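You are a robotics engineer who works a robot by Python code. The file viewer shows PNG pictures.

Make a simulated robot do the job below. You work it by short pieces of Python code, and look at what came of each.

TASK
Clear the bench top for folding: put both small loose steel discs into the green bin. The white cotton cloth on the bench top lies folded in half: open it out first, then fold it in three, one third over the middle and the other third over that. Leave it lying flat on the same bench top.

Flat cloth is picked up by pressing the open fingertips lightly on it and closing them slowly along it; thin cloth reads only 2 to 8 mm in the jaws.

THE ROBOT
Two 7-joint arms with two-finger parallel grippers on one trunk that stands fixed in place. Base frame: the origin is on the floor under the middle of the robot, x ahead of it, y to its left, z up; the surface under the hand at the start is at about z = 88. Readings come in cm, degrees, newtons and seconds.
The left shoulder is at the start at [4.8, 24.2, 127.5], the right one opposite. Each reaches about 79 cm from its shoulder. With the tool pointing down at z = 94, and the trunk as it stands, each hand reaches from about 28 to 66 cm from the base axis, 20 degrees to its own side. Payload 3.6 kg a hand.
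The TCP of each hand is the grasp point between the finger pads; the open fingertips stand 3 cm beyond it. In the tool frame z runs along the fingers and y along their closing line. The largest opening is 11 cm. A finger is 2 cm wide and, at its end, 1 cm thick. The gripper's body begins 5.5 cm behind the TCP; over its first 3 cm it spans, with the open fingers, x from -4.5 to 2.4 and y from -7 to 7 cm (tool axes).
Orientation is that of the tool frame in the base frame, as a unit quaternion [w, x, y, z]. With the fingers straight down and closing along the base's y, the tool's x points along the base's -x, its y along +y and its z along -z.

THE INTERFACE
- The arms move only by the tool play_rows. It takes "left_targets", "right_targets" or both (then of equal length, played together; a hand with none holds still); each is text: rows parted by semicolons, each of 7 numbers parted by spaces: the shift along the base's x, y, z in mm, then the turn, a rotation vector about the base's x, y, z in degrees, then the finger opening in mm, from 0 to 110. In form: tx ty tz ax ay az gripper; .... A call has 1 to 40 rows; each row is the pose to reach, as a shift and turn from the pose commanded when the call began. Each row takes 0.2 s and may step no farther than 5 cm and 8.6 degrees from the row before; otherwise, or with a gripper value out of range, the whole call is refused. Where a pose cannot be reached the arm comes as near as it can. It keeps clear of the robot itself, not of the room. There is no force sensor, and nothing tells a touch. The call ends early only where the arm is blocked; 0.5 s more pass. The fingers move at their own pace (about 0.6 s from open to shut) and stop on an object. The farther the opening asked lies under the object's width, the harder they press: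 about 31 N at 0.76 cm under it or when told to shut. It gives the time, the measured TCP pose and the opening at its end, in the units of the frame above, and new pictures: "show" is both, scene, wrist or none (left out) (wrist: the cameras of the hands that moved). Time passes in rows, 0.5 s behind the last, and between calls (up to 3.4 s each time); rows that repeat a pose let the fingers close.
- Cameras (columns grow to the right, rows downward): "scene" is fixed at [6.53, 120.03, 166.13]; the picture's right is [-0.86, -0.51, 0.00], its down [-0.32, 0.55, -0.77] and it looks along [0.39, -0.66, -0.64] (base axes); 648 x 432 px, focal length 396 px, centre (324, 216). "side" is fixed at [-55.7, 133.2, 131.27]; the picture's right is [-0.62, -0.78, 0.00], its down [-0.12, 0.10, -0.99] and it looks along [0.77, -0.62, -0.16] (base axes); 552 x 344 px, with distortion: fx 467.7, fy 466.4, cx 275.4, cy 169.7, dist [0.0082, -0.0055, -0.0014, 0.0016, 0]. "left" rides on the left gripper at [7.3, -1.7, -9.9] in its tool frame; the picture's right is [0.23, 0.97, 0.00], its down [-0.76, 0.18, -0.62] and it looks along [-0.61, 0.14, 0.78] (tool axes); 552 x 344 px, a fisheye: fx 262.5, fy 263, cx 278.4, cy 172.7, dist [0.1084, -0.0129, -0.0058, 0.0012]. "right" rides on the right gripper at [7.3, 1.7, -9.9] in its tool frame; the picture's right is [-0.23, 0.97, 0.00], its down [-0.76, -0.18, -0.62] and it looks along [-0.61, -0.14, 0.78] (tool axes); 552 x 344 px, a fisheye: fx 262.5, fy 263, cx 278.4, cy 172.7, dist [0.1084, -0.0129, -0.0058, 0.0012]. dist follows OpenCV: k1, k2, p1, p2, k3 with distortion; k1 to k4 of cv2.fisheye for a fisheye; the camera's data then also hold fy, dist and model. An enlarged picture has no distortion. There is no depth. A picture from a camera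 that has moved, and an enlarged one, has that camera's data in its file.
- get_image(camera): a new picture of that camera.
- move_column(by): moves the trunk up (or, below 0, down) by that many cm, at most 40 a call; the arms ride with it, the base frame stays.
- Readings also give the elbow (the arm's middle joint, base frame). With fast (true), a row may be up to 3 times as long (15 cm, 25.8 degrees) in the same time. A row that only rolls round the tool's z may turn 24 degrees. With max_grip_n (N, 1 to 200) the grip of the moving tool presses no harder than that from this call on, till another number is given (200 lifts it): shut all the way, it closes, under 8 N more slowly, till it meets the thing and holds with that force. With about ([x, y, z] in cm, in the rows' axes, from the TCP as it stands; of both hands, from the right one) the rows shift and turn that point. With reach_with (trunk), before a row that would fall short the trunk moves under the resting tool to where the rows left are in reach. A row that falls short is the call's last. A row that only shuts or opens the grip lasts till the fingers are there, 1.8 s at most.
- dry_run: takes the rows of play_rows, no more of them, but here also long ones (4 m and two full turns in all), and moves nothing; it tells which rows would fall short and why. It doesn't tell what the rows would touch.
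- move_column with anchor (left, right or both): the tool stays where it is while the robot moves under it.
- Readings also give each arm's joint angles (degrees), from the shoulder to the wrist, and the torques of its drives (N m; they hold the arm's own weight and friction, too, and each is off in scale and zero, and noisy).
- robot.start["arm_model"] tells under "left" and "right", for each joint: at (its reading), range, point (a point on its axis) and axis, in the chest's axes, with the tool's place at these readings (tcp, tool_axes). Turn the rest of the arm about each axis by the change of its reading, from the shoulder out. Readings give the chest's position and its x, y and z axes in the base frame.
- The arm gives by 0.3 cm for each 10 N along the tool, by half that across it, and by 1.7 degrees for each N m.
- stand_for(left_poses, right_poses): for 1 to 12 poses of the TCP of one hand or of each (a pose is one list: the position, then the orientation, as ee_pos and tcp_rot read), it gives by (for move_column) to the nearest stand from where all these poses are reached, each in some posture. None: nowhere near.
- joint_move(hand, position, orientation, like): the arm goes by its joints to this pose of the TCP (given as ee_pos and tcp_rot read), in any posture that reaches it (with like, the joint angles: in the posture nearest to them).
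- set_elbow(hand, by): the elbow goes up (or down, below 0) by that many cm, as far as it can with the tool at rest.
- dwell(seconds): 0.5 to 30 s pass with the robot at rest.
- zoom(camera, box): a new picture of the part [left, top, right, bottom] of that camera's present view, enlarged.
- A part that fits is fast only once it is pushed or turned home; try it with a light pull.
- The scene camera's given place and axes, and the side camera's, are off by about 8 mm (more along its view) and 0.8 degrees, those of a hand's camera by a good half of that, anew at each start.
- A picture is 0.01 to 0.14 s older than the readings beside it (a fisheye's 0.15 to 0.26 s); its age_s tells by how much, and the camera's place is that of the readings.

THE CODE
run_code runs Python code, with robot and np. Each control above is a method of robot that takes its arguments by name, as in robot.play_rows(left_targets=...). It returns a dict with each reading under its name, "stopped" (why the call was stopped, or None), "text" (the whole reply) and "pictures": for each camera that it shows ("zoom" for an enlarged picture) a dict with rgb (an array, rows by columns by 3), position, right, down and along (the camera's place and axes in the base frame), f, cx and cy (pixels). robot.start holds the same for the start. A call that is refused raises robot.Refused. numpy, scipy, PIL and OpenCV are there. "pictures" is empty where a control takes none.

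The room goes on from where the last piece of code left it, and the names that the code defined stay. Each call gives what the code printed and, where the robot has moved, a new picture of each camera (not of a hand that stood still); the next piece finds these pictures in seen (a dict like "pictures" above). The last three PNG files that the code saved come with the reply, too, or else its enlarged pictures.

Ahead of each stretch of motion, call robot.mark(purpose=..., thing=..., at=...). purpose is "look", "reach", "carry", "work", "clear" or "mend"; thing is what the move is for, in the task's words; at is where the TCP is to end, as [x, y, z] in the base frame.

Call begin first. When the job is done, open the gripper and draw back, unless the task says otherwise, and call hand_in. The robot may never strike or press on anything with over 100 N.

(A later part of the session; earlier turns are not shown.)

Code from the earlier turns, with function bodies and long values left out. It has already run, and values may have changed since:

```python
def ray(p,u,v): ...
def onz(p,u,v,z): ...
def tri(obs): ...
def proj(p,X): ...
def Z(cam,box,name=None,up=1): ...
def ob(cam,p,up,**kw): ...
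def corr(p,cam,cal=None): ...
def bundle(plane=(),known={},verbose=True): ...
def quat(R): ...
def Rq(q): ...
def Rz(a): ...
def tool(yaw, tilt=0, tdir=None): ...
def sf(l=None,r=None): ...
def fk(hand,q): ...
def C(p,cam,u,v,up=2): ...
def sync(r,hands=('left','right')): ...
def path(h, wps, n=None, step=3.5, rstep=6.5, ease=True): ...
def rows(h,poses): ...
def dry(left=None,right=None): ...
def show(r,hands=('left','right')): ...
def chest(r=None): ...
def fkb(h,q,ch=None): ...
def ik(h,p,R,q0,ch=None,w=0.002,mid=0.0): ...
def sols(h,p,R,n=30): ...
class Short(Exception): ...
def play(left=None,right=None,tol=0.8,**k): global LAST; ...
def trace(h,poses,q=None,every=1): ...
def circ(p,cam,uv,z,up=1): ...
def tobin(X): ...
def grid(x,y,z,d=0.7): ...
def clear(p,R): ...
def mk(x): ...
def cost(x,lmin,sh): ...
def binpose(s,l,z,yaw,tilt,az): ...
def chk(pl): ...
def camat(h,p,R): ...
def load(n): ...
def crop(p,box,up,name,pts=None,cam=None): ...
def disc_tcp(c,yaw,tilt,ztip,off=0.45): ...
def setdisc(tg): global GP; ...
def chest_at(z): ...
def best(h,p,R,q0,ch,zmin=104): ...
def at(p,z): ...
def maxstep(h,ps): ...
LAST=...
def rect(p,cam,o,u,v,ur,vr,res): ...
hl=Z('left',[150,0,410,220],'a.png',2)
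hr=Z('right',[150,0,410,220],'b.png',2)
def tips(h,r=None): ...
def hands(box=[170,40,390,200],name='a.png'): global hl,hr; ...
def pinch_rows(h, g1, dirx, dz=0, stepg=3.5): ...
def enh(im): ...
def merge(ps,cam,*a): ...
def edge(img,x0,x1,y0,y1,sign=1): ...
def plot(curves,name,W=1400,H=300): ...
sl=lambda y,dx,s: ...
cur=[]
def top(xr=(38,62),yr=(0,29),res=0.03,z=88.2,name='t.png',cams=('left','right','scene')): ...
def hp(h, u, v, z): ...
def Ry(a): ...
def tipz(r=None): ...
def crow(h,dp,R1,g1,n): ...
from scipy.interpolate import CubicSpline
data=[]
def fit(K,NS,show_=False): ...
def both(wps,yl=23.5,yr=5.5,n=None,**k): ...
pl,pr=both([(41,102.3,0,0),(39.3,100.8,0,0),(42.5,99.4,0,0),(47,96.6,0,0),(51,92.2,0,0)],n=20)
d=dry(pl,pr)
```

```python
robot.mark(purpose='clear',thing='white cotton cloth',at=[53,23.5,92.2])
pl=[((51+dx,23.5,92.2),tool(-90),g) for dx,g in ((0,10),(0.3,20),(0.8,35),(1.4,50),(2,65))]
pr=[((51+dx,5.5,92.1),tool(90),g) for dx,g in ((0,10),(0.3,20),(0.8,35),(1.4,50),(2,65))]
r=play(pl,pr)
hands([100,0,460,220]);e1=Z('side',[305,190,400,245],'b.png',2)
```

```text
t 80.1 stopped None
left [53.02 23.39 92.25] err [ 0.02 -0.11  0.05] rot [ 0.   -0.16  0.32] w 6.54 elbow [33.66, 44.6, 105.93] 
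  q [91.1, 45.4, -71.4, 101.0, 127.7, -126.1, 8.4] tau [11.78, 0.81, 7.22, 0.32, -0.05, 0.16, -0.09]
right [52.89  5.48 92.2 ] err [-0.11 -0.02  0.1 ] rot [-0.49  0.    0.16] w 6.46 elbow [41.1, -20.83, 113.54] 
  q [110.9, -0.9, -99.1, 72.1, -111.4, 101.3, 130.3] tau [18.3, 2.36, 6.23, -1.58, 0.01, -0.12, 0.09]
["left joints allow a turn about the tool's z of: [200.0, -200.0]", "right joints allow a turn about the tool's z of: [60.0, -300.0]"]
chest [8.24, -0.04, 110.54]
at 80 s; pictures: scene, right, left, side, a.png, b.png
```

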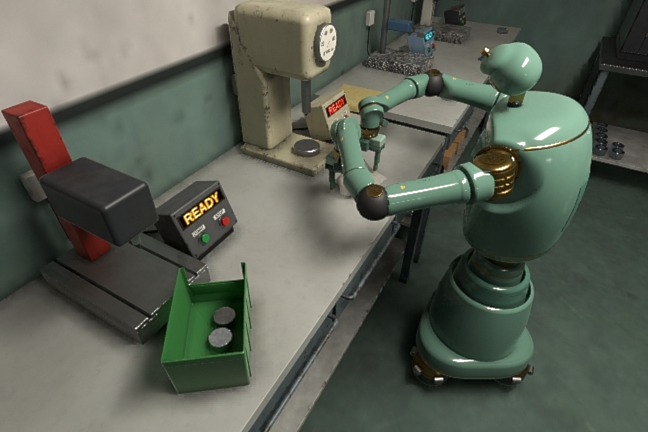

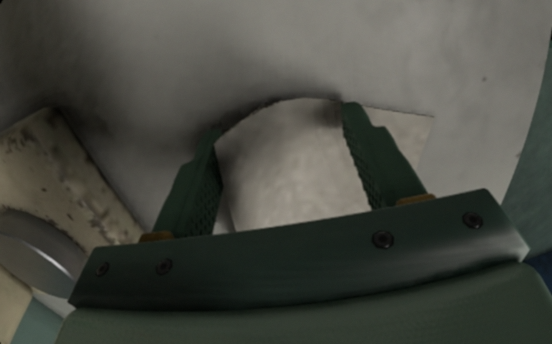

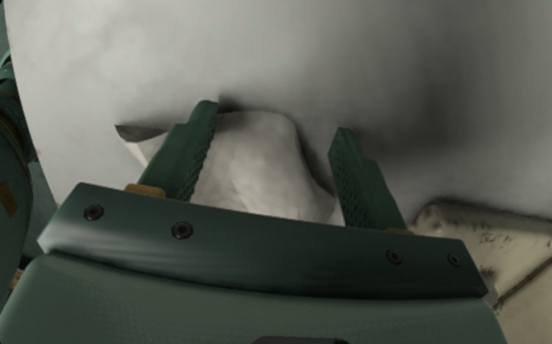

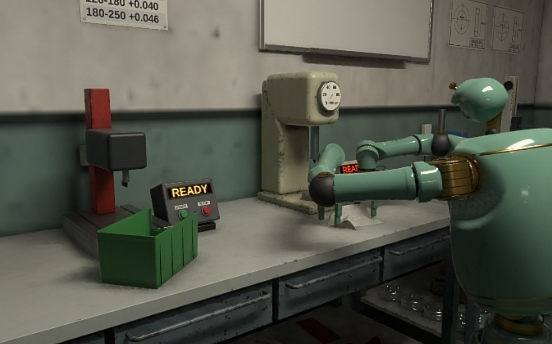

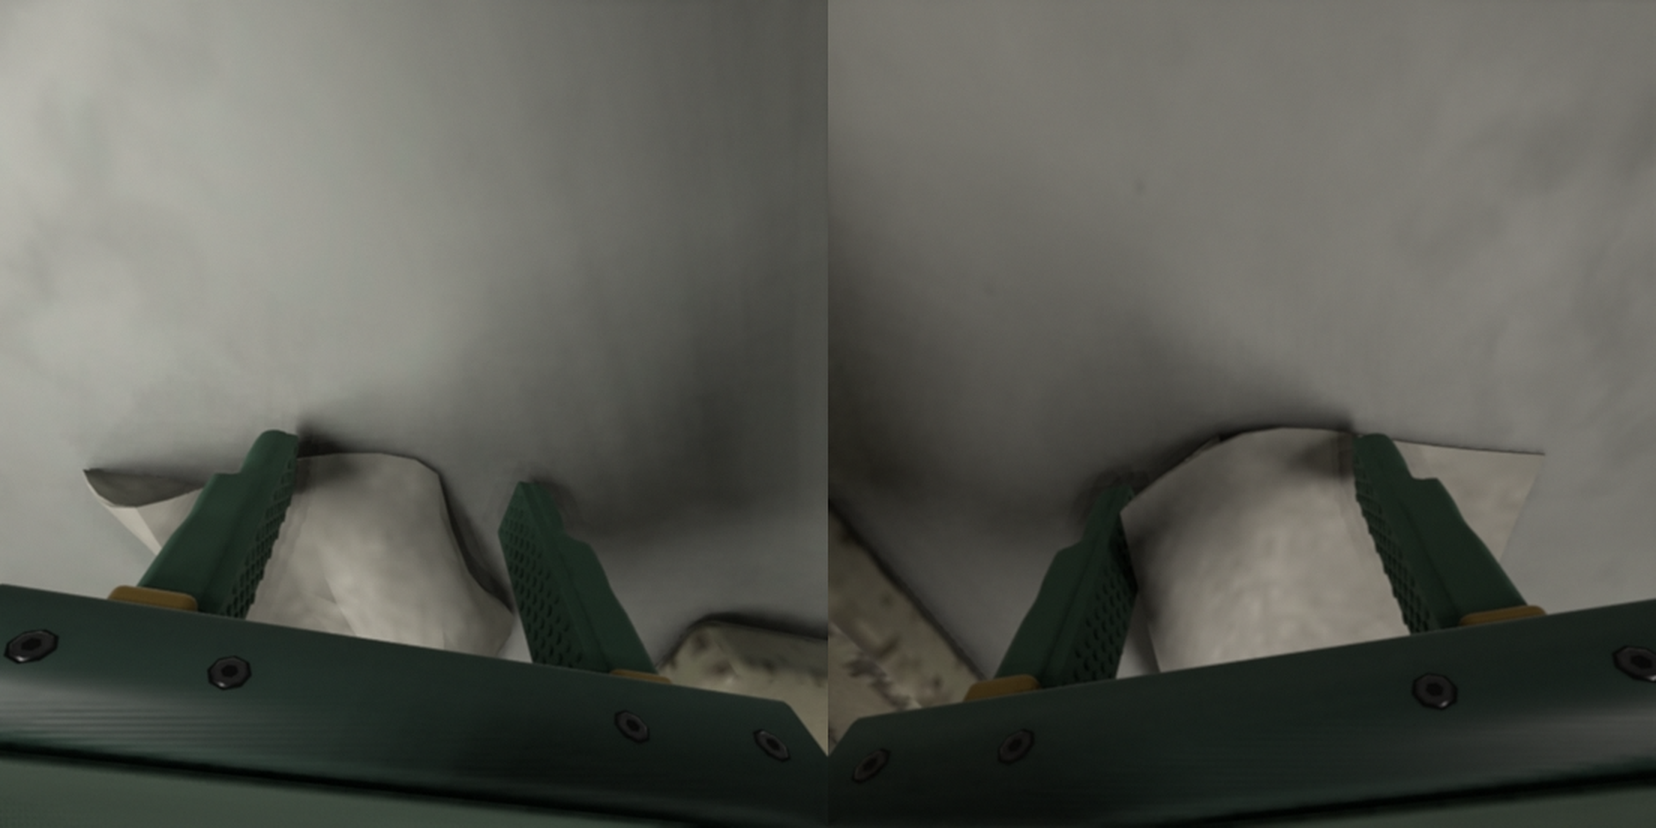

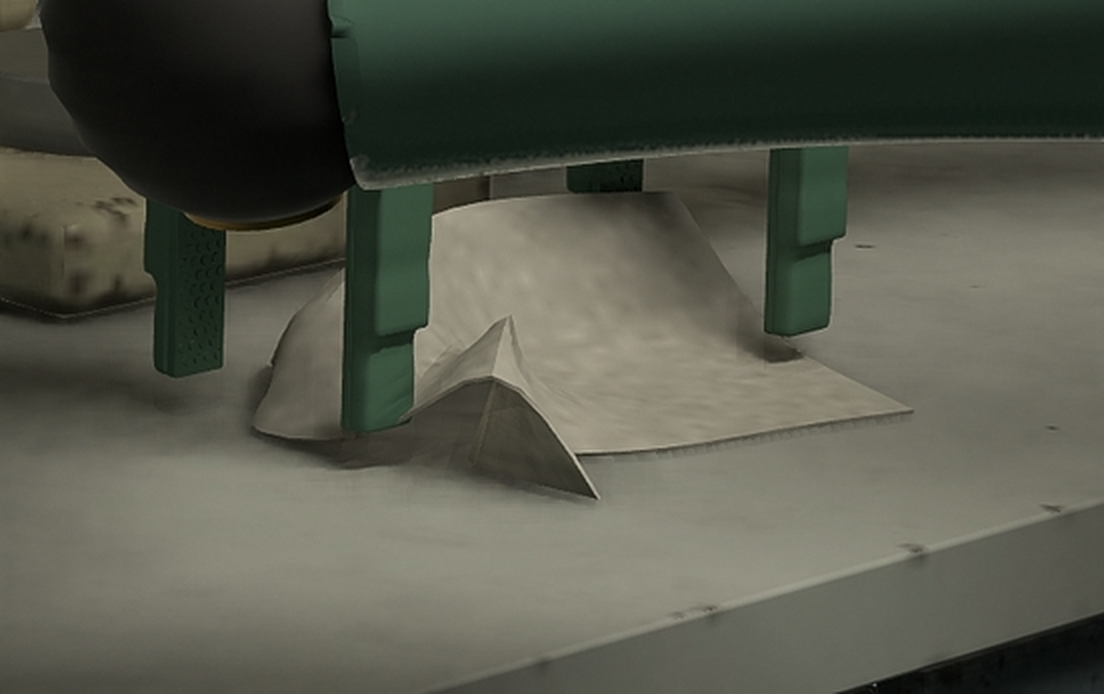

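```python
robot.mark(purpose='clear',thing='white cotton cloth',at=[52,24,101])
pl,pr=both([(54.5,94.5,0,100),(52,101,0,110)],yl=24,yr=5.5,n=7)
r=play(pl,pr)
hands([150,60,410,230]);e1=Z('side',[305,190,400,245],'b.png',2);es=Z('scene',[315,155,405,220],'c.png',2)
```

```text
t 82.0 stopped None
left [ 51.91  23.9  100.81] err [-0.09 -0.1  -0.19] rot [ 0.16 -0.49  0.49] w 10.7 elbow [33.74, 44.67, 112.28] 
  q [106.3, 46.9, -76.1, 101.2, 143.7, -133.0, 14.5] tau [11.88, -1.27, 6.64, -1.43, 0.2, -0.02, -0.1]
right [ 51.89   5.27 100.95] err [-0.11 -0.23  0.05] rot [-0.16 -0.32  0.  ] w 10.96 elbow [40.19, -21.35, 119.44] 
  q [120.6, -0.3, -95.8, 72.4, -107.1, 109.1, 126.6] tau [16.63, 3.29, 6.37, -2.55, -0.01, -0.1, 0.04]
["left joints allow a turn about the tool's z of: [210.0, -200.0]", "right joints allow a turn about the tool's z of: [50.0, -300.0]"]
chest [8.26, -0.04, 110.54]
at 82 s; pictures: scene, right, left, side, a.png, b.png, c.png
```

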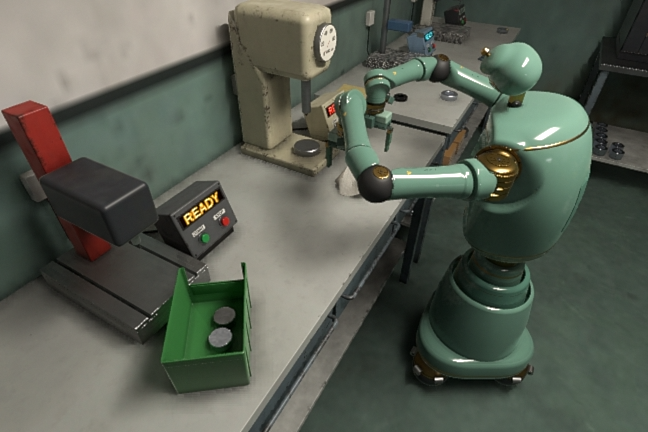

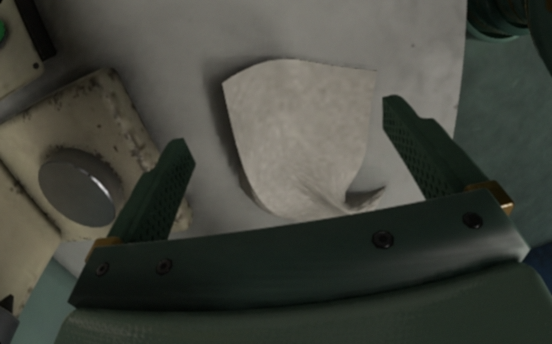

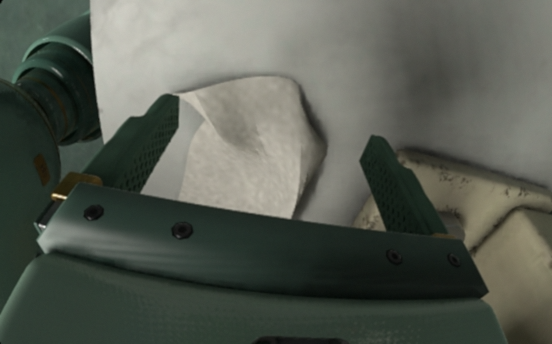

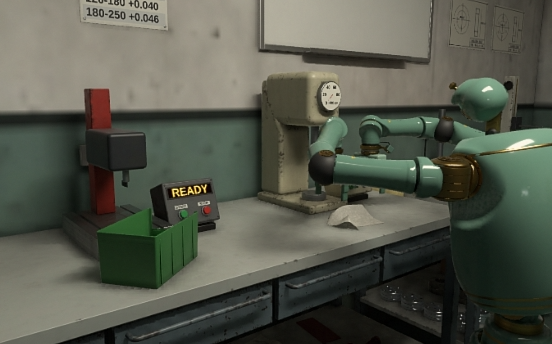

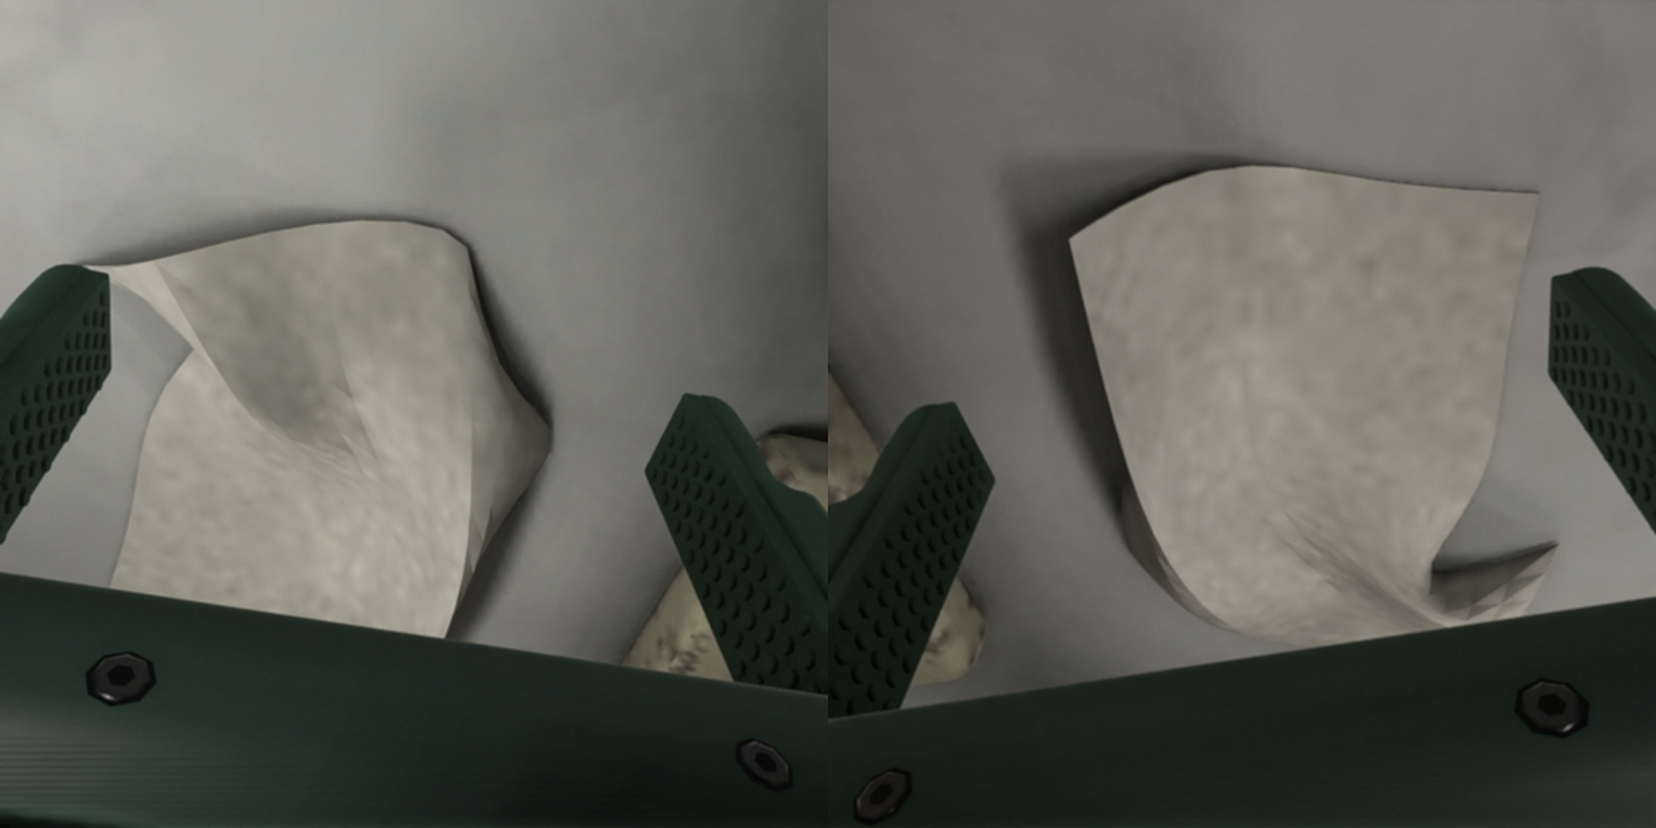

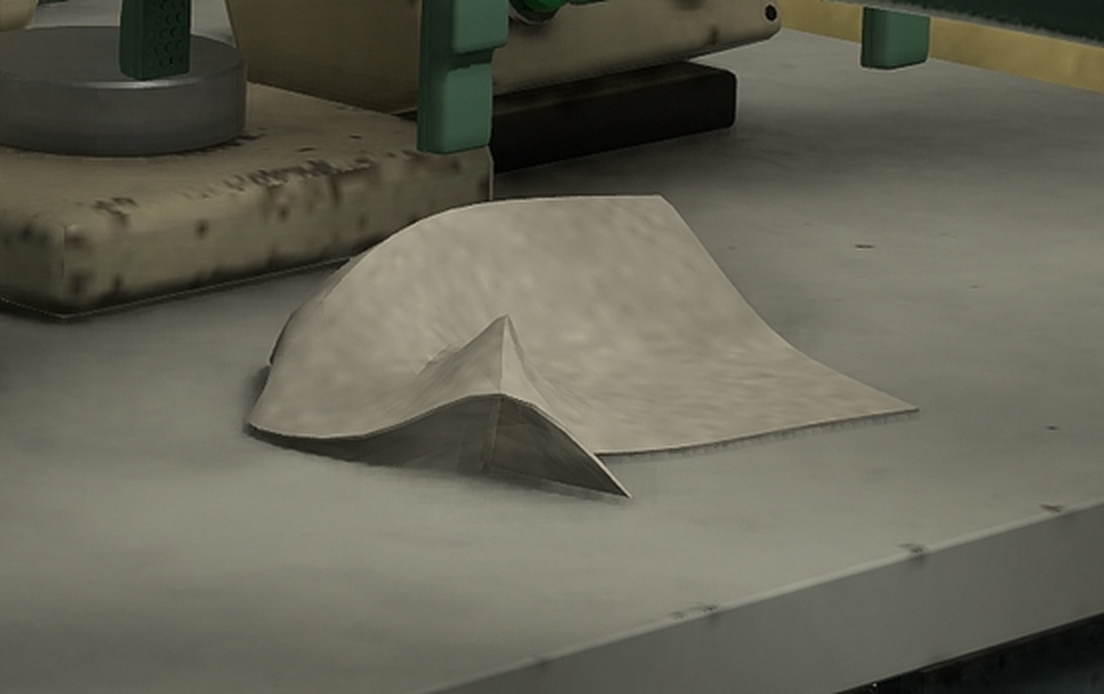

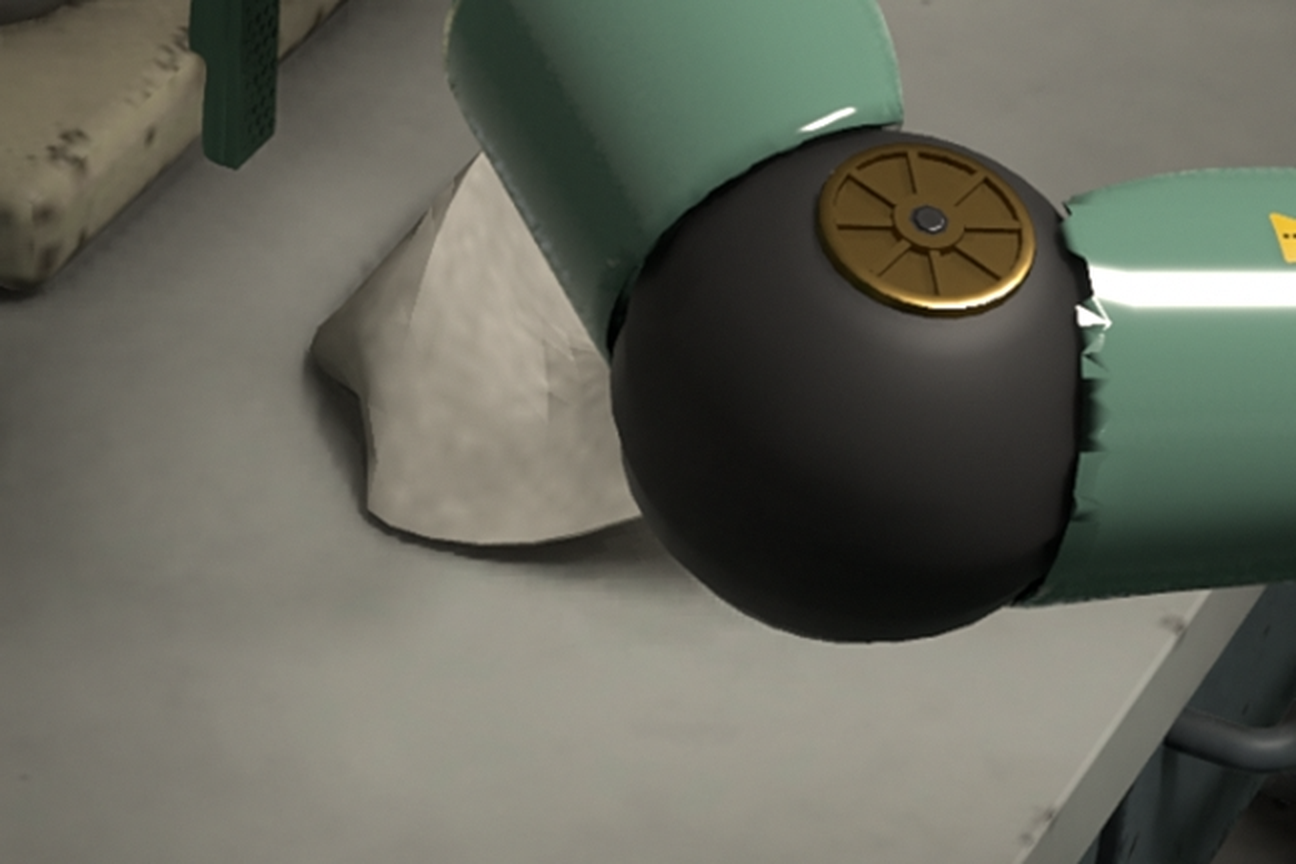

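```python
def O(cam,u,v):
    if cam=='left': return C(hl,'left',u,v,1.5)
    if cam=='right': return C(hr,'right',u-828,v,1.5)
    return C(e1 if cam=='side' else es,cam,u,v,2)
for n,obs in dict(NR=[('right',1538,192),('side',918,409)],apexR=[('right',1070,239),('side',660,196)],NL=[('side',631,497),('right',1557,544)],kinkL=[('left',468,247),('side',250,428),('scene',368,512)],bump=[('left',552,428),('scene',315,335),('side',270,362)],peak=[('side',508,316),('left',255,415)],arch=[('side',500,395),('left',158,263)]).items():
    print(n,tri([O(*o) for o in obs]))
zz1=Z('left',[225,62,345,182],'b.png',2);zz2=Z('right',[200,45,320,165],'c.png',2);zz3=Z('side',[322,203,366,232],'a.png',2)
```

```text
NR (array([43.59,  6.36, 88.06]), [0.01, 0.01])
apexR (array([56.05,  3.66, 91.79]), [0.01, 0.01])
NL (array([42.56, 20.18, 88.11]), [0.03, 0.03])
kinkL (array([54.21, 23.48, 88.08]), [0.04, 0.05, 0.03])
bump (array([58.84, 17.95, 88.33]), [0.14, 0.29, 0.17])
peak (array([48.85, 18.5 , 91.7 ]), [0.04, 0.04])
arch (array([45.75, 22.08, 90.65]), [0.0, 0.0])
at 82 s; pictures: b.png, c.png, a.png
```

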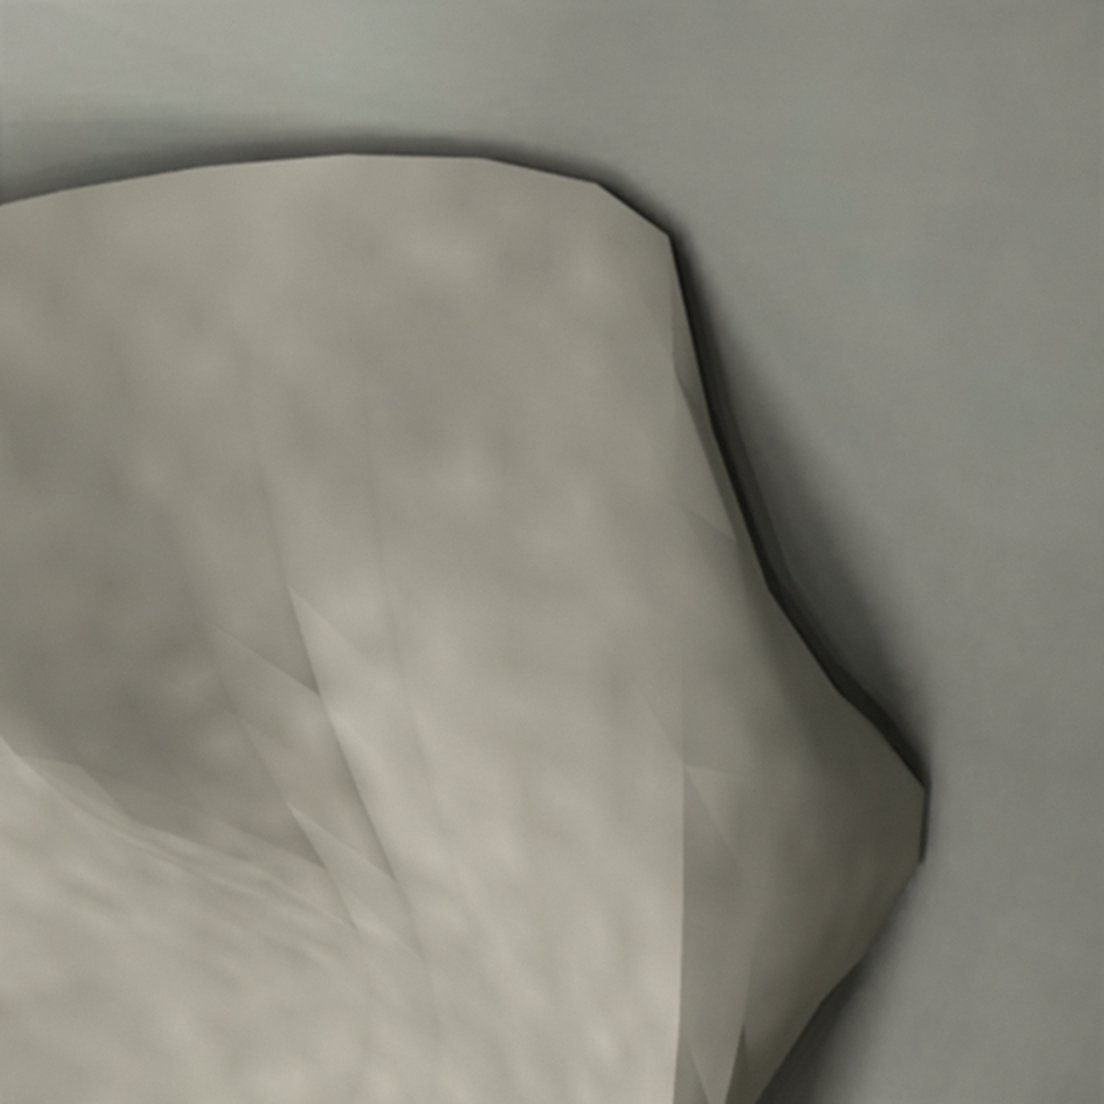

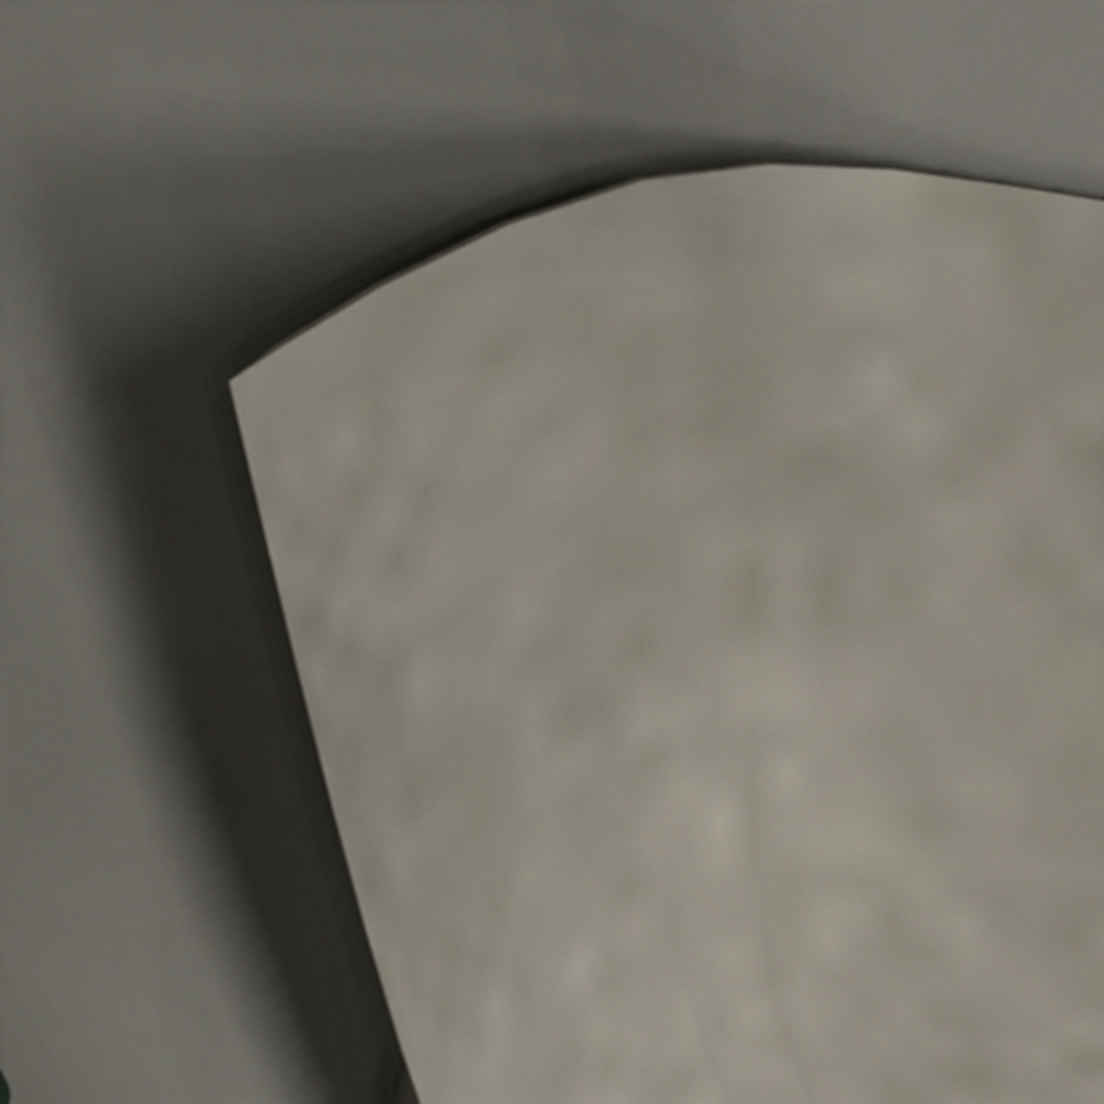

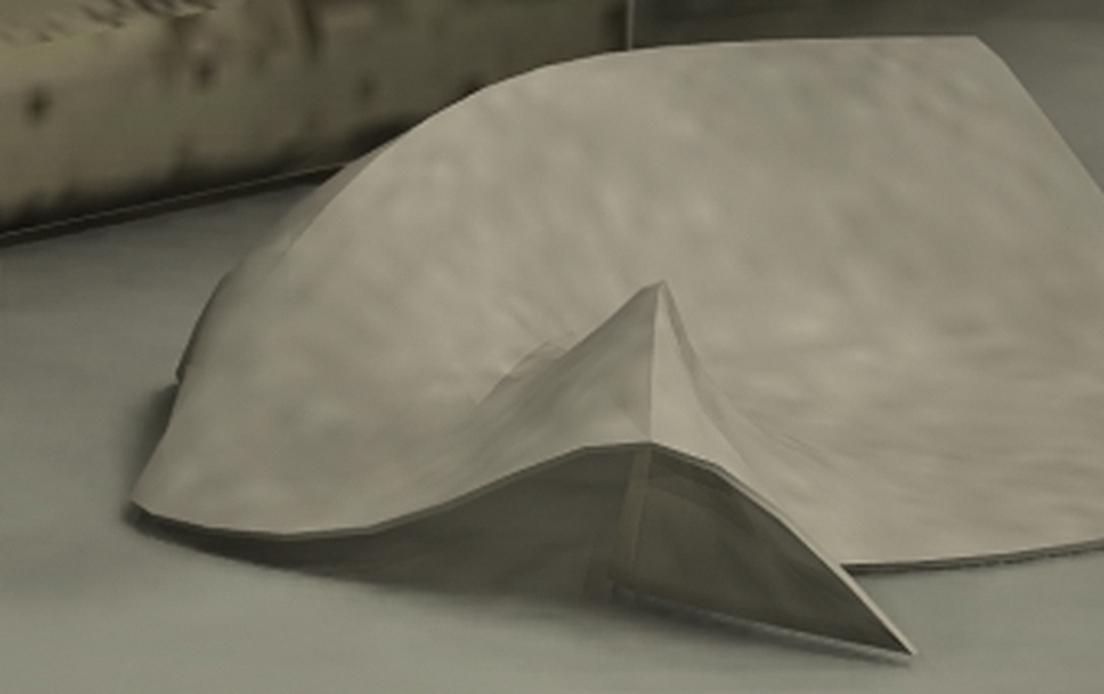

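```python
NR=np.array([43.59,6.36,88.0])
a1=onz(*O('right',1512,340),88.1)-NR;a2=onz(*O('right',1400,182),88.1)-NR
print(np.degrees(np.arctan2(a1[1],a1[0])),np.degrees(np.arctan2(a2[1],a2[0])))
def fpose(h,tip,az,tilt,g,yawoff):
    # pose from the bottom edge of the outer pad; az = direction toward the other finger, fingers lean toward az by tilt
    R=tool(az+yawoff,tilt,az);u=np.array([np.cos(np.radians(az)),np.sin(np.radians(az)),0])
    sgn=-np.sign(R[:,1]@u)
    return np.array(tip,float)-R@np.array([0,sgn*g/20,3.]),R,g
q=np.array(LAST['right_joint angles'])
for tip,tilt in [((43,6,88),3),((45,7.5,89.5),35),((50,12,103),35),((57,19,118),40),((61,24,118),50),((52,14,103),45),((40,1,89.5),35),((39,0,89),30)]:
    p,R,g=fpose('right',tip,45,tilt,3,90);q,e,m,el=best('right',p,R,q,chest());print(tip,tilt,q.round(),'%.2f'%e,round(m),el.round())
```

```text
80.87784183502136 -16.77568013016122
(43, 6, 88) 3 [ 103.    4.  -90.   99. -126.  106.  106.] 0.00 27 [ 41. -24. 110.]
(45, 7.5, 89.5) 35 [ 114.   14. -104.  121. -142.   72.  144.] 0.00 22 [ 41. -29. 115.]
(50, 12, 103) 35 [ 123.    8.  -90.  101. -120.   78.  121.] 0.00 31 [ 40. -26. 121.]
(57, 19, 118) 40 [ 136.  -10.  -88.   57. -101.   81.   94.] 0.00 13 [ 36. -16. 127.]
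(61, 24, 118) 50 [ 133.  -18.  -90.   45. -100.   66.   96.] 0.00 5 [ 35. -12. 124.]
(52, 14, 103) 45 [ 122.    8.  -93.  103. -129.   69.  132.] 0.00 31 [ 40. -26. 120.]
(40, 1, 89.5) 35 [ 111.   25. -103.  139. -150.   80.  145.] 0.01 5 [ 39. -35. 113.]
(39, 0, 89) 30 [ 114.   25. -104.  138. -143.   80.  144.] 0.01 6 [ 39. -35. 115.]
at 82 s; pictures: none, as the robot has not moved
```

```python
AZ=31;U=np.array([np.cos(np.radians(AZ)),np.sin(np.radians(AZ)),0]);ZU=np.array([0,0,1.])
def cp(s,z,tilt,g): return fpose('right',NR+s*U+z*ZU,AZ,tilt,g,90)
pr=path('right',[cp(-0.6,5,3,60),cp(-1.0,1.2,3,52),cp(-1.0,-0.1,3,52)],step=2.6)
pr=[(p,R,52 if g<56 else g) for p,R,g in pr]
print([round(g) for p,R,g in pr],maxstep('right',pr));d=dry(None,pr)
robot.mark(purpose='mend',thing='white cotton cloth',at=list(map(float,pr[-1][0])))
r=play(None,pr);tipz()
hr=Z('right',[200,50,400,200],'a.png',1.5);e1=Z('side',[335,195,400,240],'b.png',2)
```

```text
[103, 95, 85, 75, 67, 60, 52, 52, 52] (np.float64(2.0058664320123585), np.float64(7.020808459076754))
every row is in reach
t 84.1 stopped None
right [44.69  6.99 91.23] err [-0.13 -0.11  0.2 ] rot [-0.34  0.05 -0.08] w 5.15 elbow [41.08, -21.72, 113.81] 
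  q [110.2, 1.4, -97.7, 92.9, -115.5, 97.1, 120.5] tau [15.9, 1.63, 7.03, -0.9, 0.17, -0.16, 0.06]
["right joints allow a turn about the tool's z of: [80.0, -290.0]"]
chest [8.32, 0.1, 110.72]
left tips [46.5  23.84 97.8 ] [57.36 23.89 97.88]
right tips [47.1   8.42 88.36] [42.55  5.69 88.1 ]
at 84 s; pictures: scene, right, side, a.png, b.png
```

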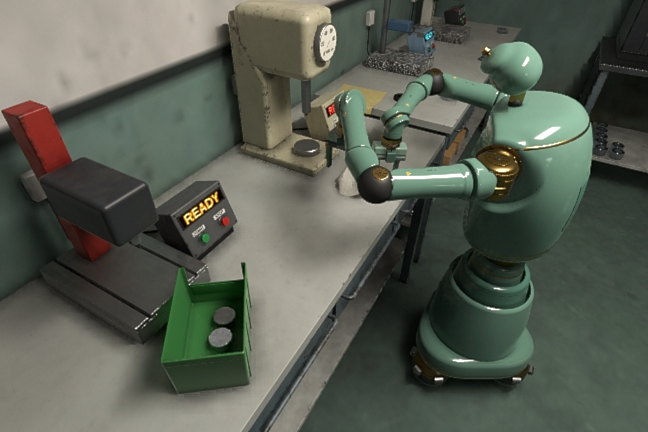

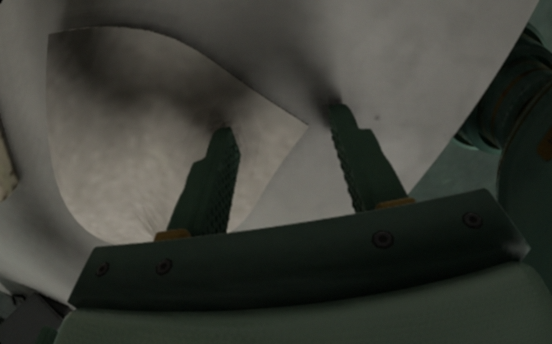

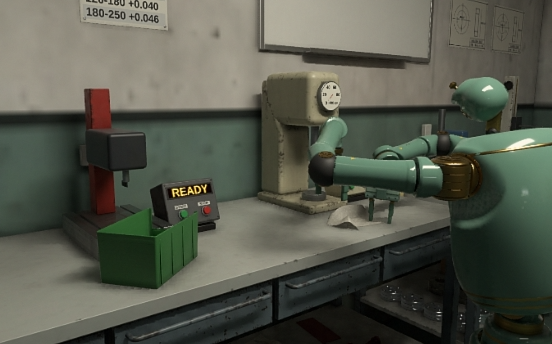

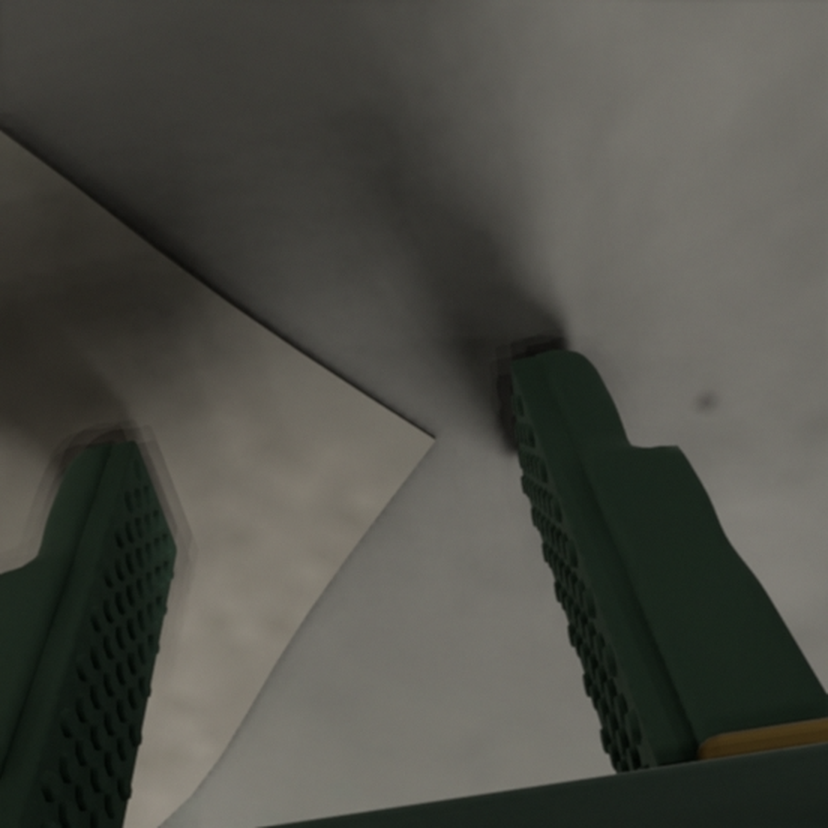

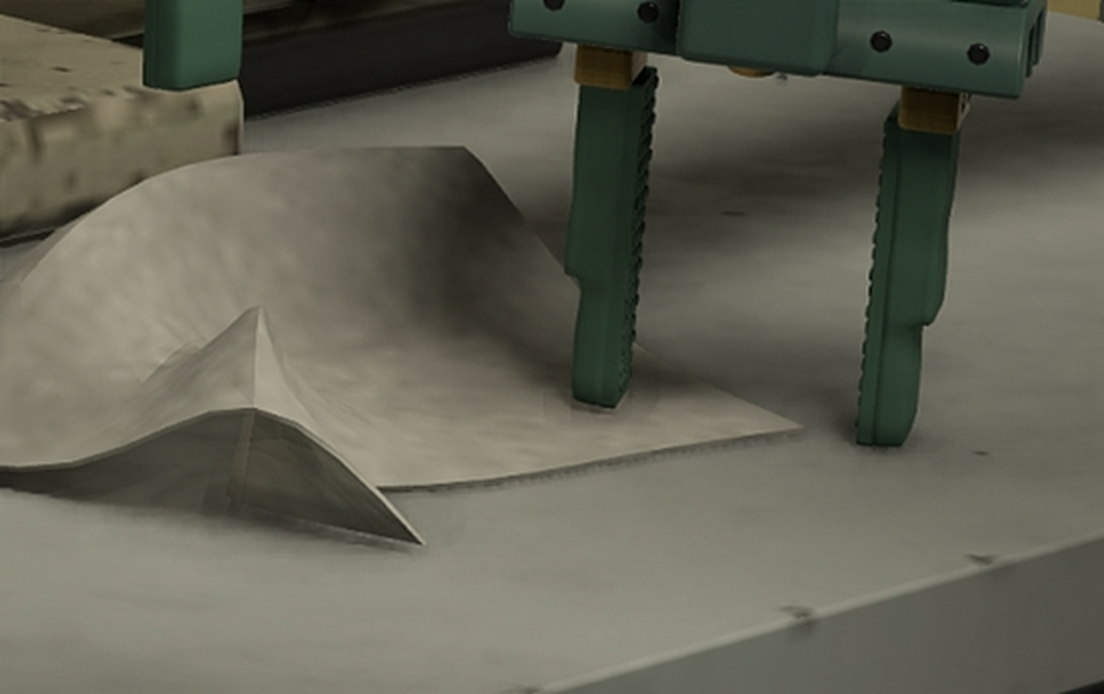

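```python
pr=[cp(-0.5,-0.2,2,52),cp(0.2,-0.2,2,52),cp(0.8,-0.15,2,52),cp(1.4,0.6,2.5,52),cp(2.0,1.4,3,52),cp(2.5,2.1,4,52)]
r=play(None,pr);tipz()
hr=Z('right',[200,50,400,200],'a.png',1.5);e1=Z('side',[335,195,400,240],'b.png',2)
```

```text
t 85.7 stopped None
right [47.56  8.62 93.29] err [-0.22 -0.26  0.02] rot [-0.28  0.05  0.01] w 5.16 elbow [40.91, -19.98, 115.07] 
  q [112.3, -2.0, -96.9, 83.7, -113.3, 98.2, 113.9] tau [16.54, 3.39, 7.1, -0.93, -0.16, -0.26, 0.14]
["right joints allow a turn about the tool's z of: [60.0, -290.0]"]
chest [8.31, 0.11, 110.71]
left tips [46.5  23.83 97.79] [57.36 23.9  97.89]
right tips [50.01 10.08 90.47] [45.46  7.34 90.12]
at 86 s; pictures: scene, right, side, a.png, b.png
```

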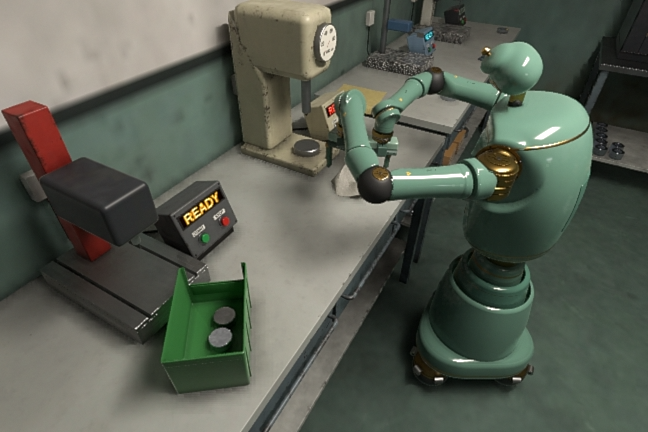

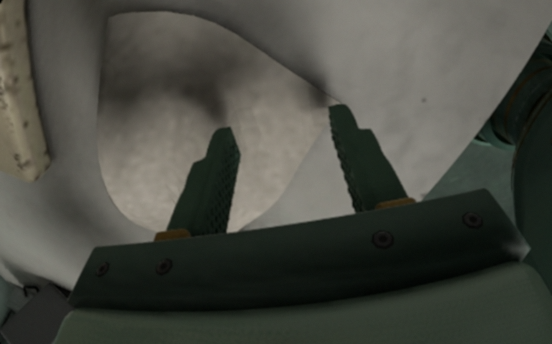

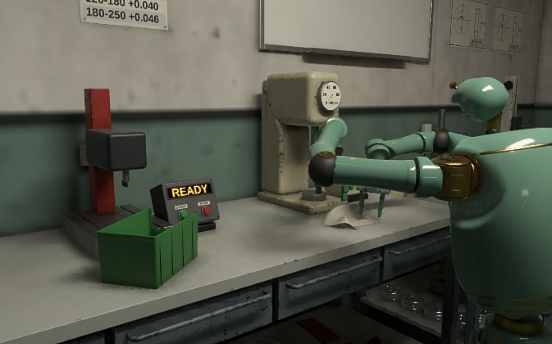

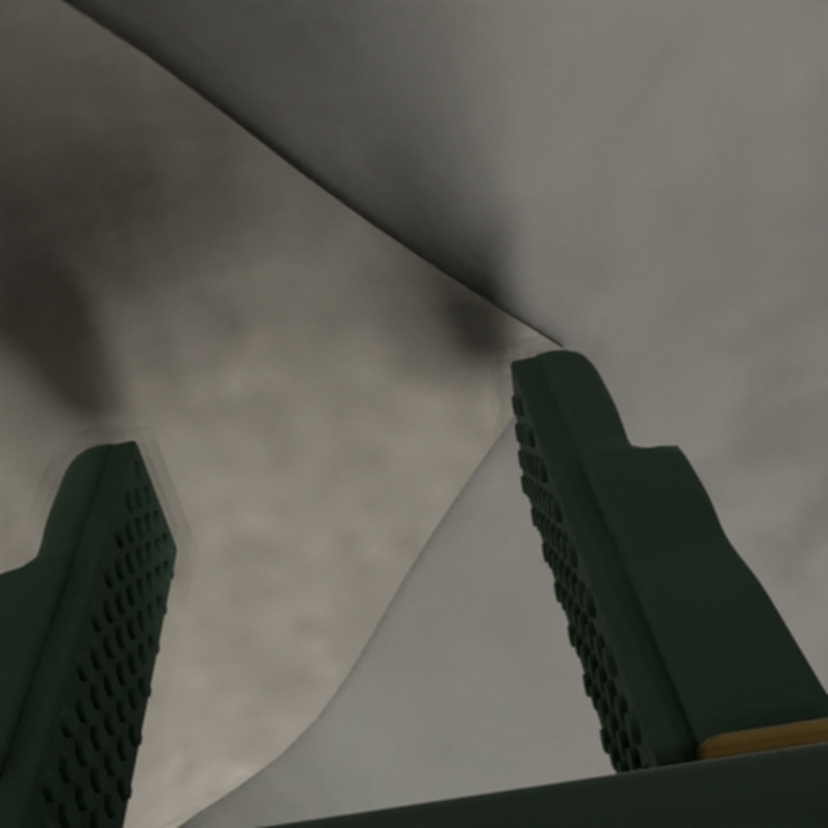

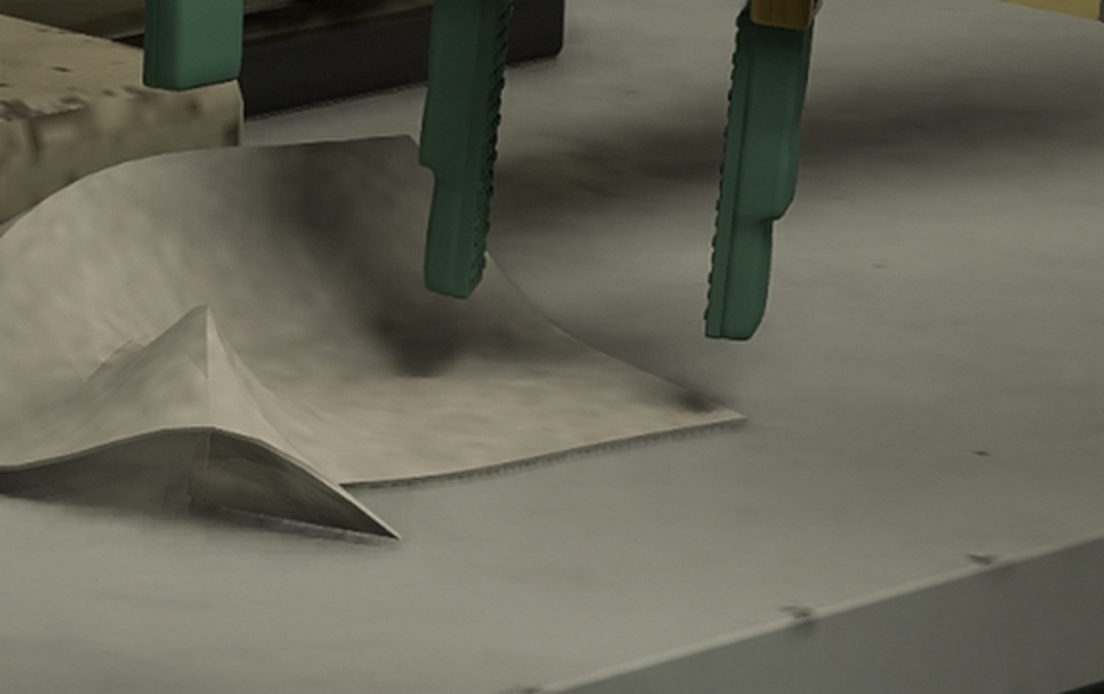

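```python
NR=onz(*C(e1,'side',746,419),88.08);NR[2]=88;print(NR)
def ipose(h,piv,az,tilt,g,yawoff):
    # pose from the outer bottom edge of the inner (pinning) finger
    R=tool(az+yawoff,tilt,az);u=np.array([np.cos(np.radians(az)),np.sin(np.radians(az)),0])
    sgn=np.sign(R[:,1]@u)
    return np.array(piv,float)-R@np.array([0,sgn*(g/20+0.8),3.]),R,g
pl=path('left',[((50,46,100),tool(-90,25,-90),60)],n=8)
pr=path('right',[cp(-0.6,1.3,3,52),cp(-0.9,-0.2,2.3,52)],n=8)
d=dry(pl,pr)
r=play(pl,pr);tipz()
def ip(z,tilt,g): return ipose('right',NR+5.1*U+z*ZU,AZ,tilt,g,90)
pr=[(ip(0.03,2.5,47)[0],ip(0.03,2.5,47)[1],52),(*ip(0.03,2.7,42)[:2],47),(*ip(0.03,2.9,37)[:2],42),ip(0.03,2.9,37),ip(0.05,-5,37),ip(0.08,-13,37),ip(0.1,-21,37),ip(0.1,-25,37)]
print(maxstep('right',pr));d=dry(None,pr)
if d['text'].startswith('every'):
    r=play(None,pr);tipz()
    hr=Z('right',[200,50,400,200],'a.png',1.5);e1=Z('side',[335,195,400,240],'b.png',2)
```

```text
[44.86  6.85 88.  ]
every row is in reach
t 87.8 stopped None
left [49.87 46.08 99.94] err [-0.13  0.08 -0.06] rot [ 0.09 -0.43  0.68] w 5.94 elbow [21.95, 53.36, 108.9] 
  q [88.2, 72.4, -56.6, 79.3, 154.6, -130.4, -30.8] tau [8.9, 2.79, 6.63, 0.07, 0.46, 0.33, 0.0]
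right [46.2   7.49 91.06] err [-0.01 -0.17  0.16] rot [-0.25  0.13  0.02] w 5.17 elbow [41.16, -21.14, 113.76] 
  q [110.1, -0.2, -98.1, 87.9, -114.2, 97.3, 116.7] tau [14.01, 2.03, 5.83, -0.94, 0.07, 0.03, 0.06]
["left joints allow a turn about the tool's z of: [160.0, -210.0]", "right joints allow a turn about the tool's z of: [80.0, -290.0]"]
chest [8.28, 0.12, 110.73]
left tips [46.86 44.78 97.2 ] [52.96 44.85 97.24]
right tips [48.58  8.91 88.16] [44.01  6.17 87.97]
(np.float64(0.5751006500822281), np.float64(8.000000000000004))
every row is in reach
t 90.4 stopped None
right [48.13  8.9  92.18] err [-0.13  0.01  0.24] rot [ 0.15 -0.29 -0.  ] w 3.71 elbow [37.92, -10.23, 113.49] 
  q [111.5, -21.3, -111.7, 41.8, -99.5, 127.1, 73.4] tau [15.06, 3.25, 2.93, -2.31, -0.11, -0.15, 0.18]
["right joints allow a turn about the tool's z of: [100.0, -240.0]"]
chest [8.27, 0.12, 110.72]
left tips [46.86 44.73 97.21] [52.96 44.8  97.25]
right tips [48.56  9.16 88.65] [45.55  7.35 90.26]
at 90 s; pictures: scene, right, left, side, a.png, b.png
```

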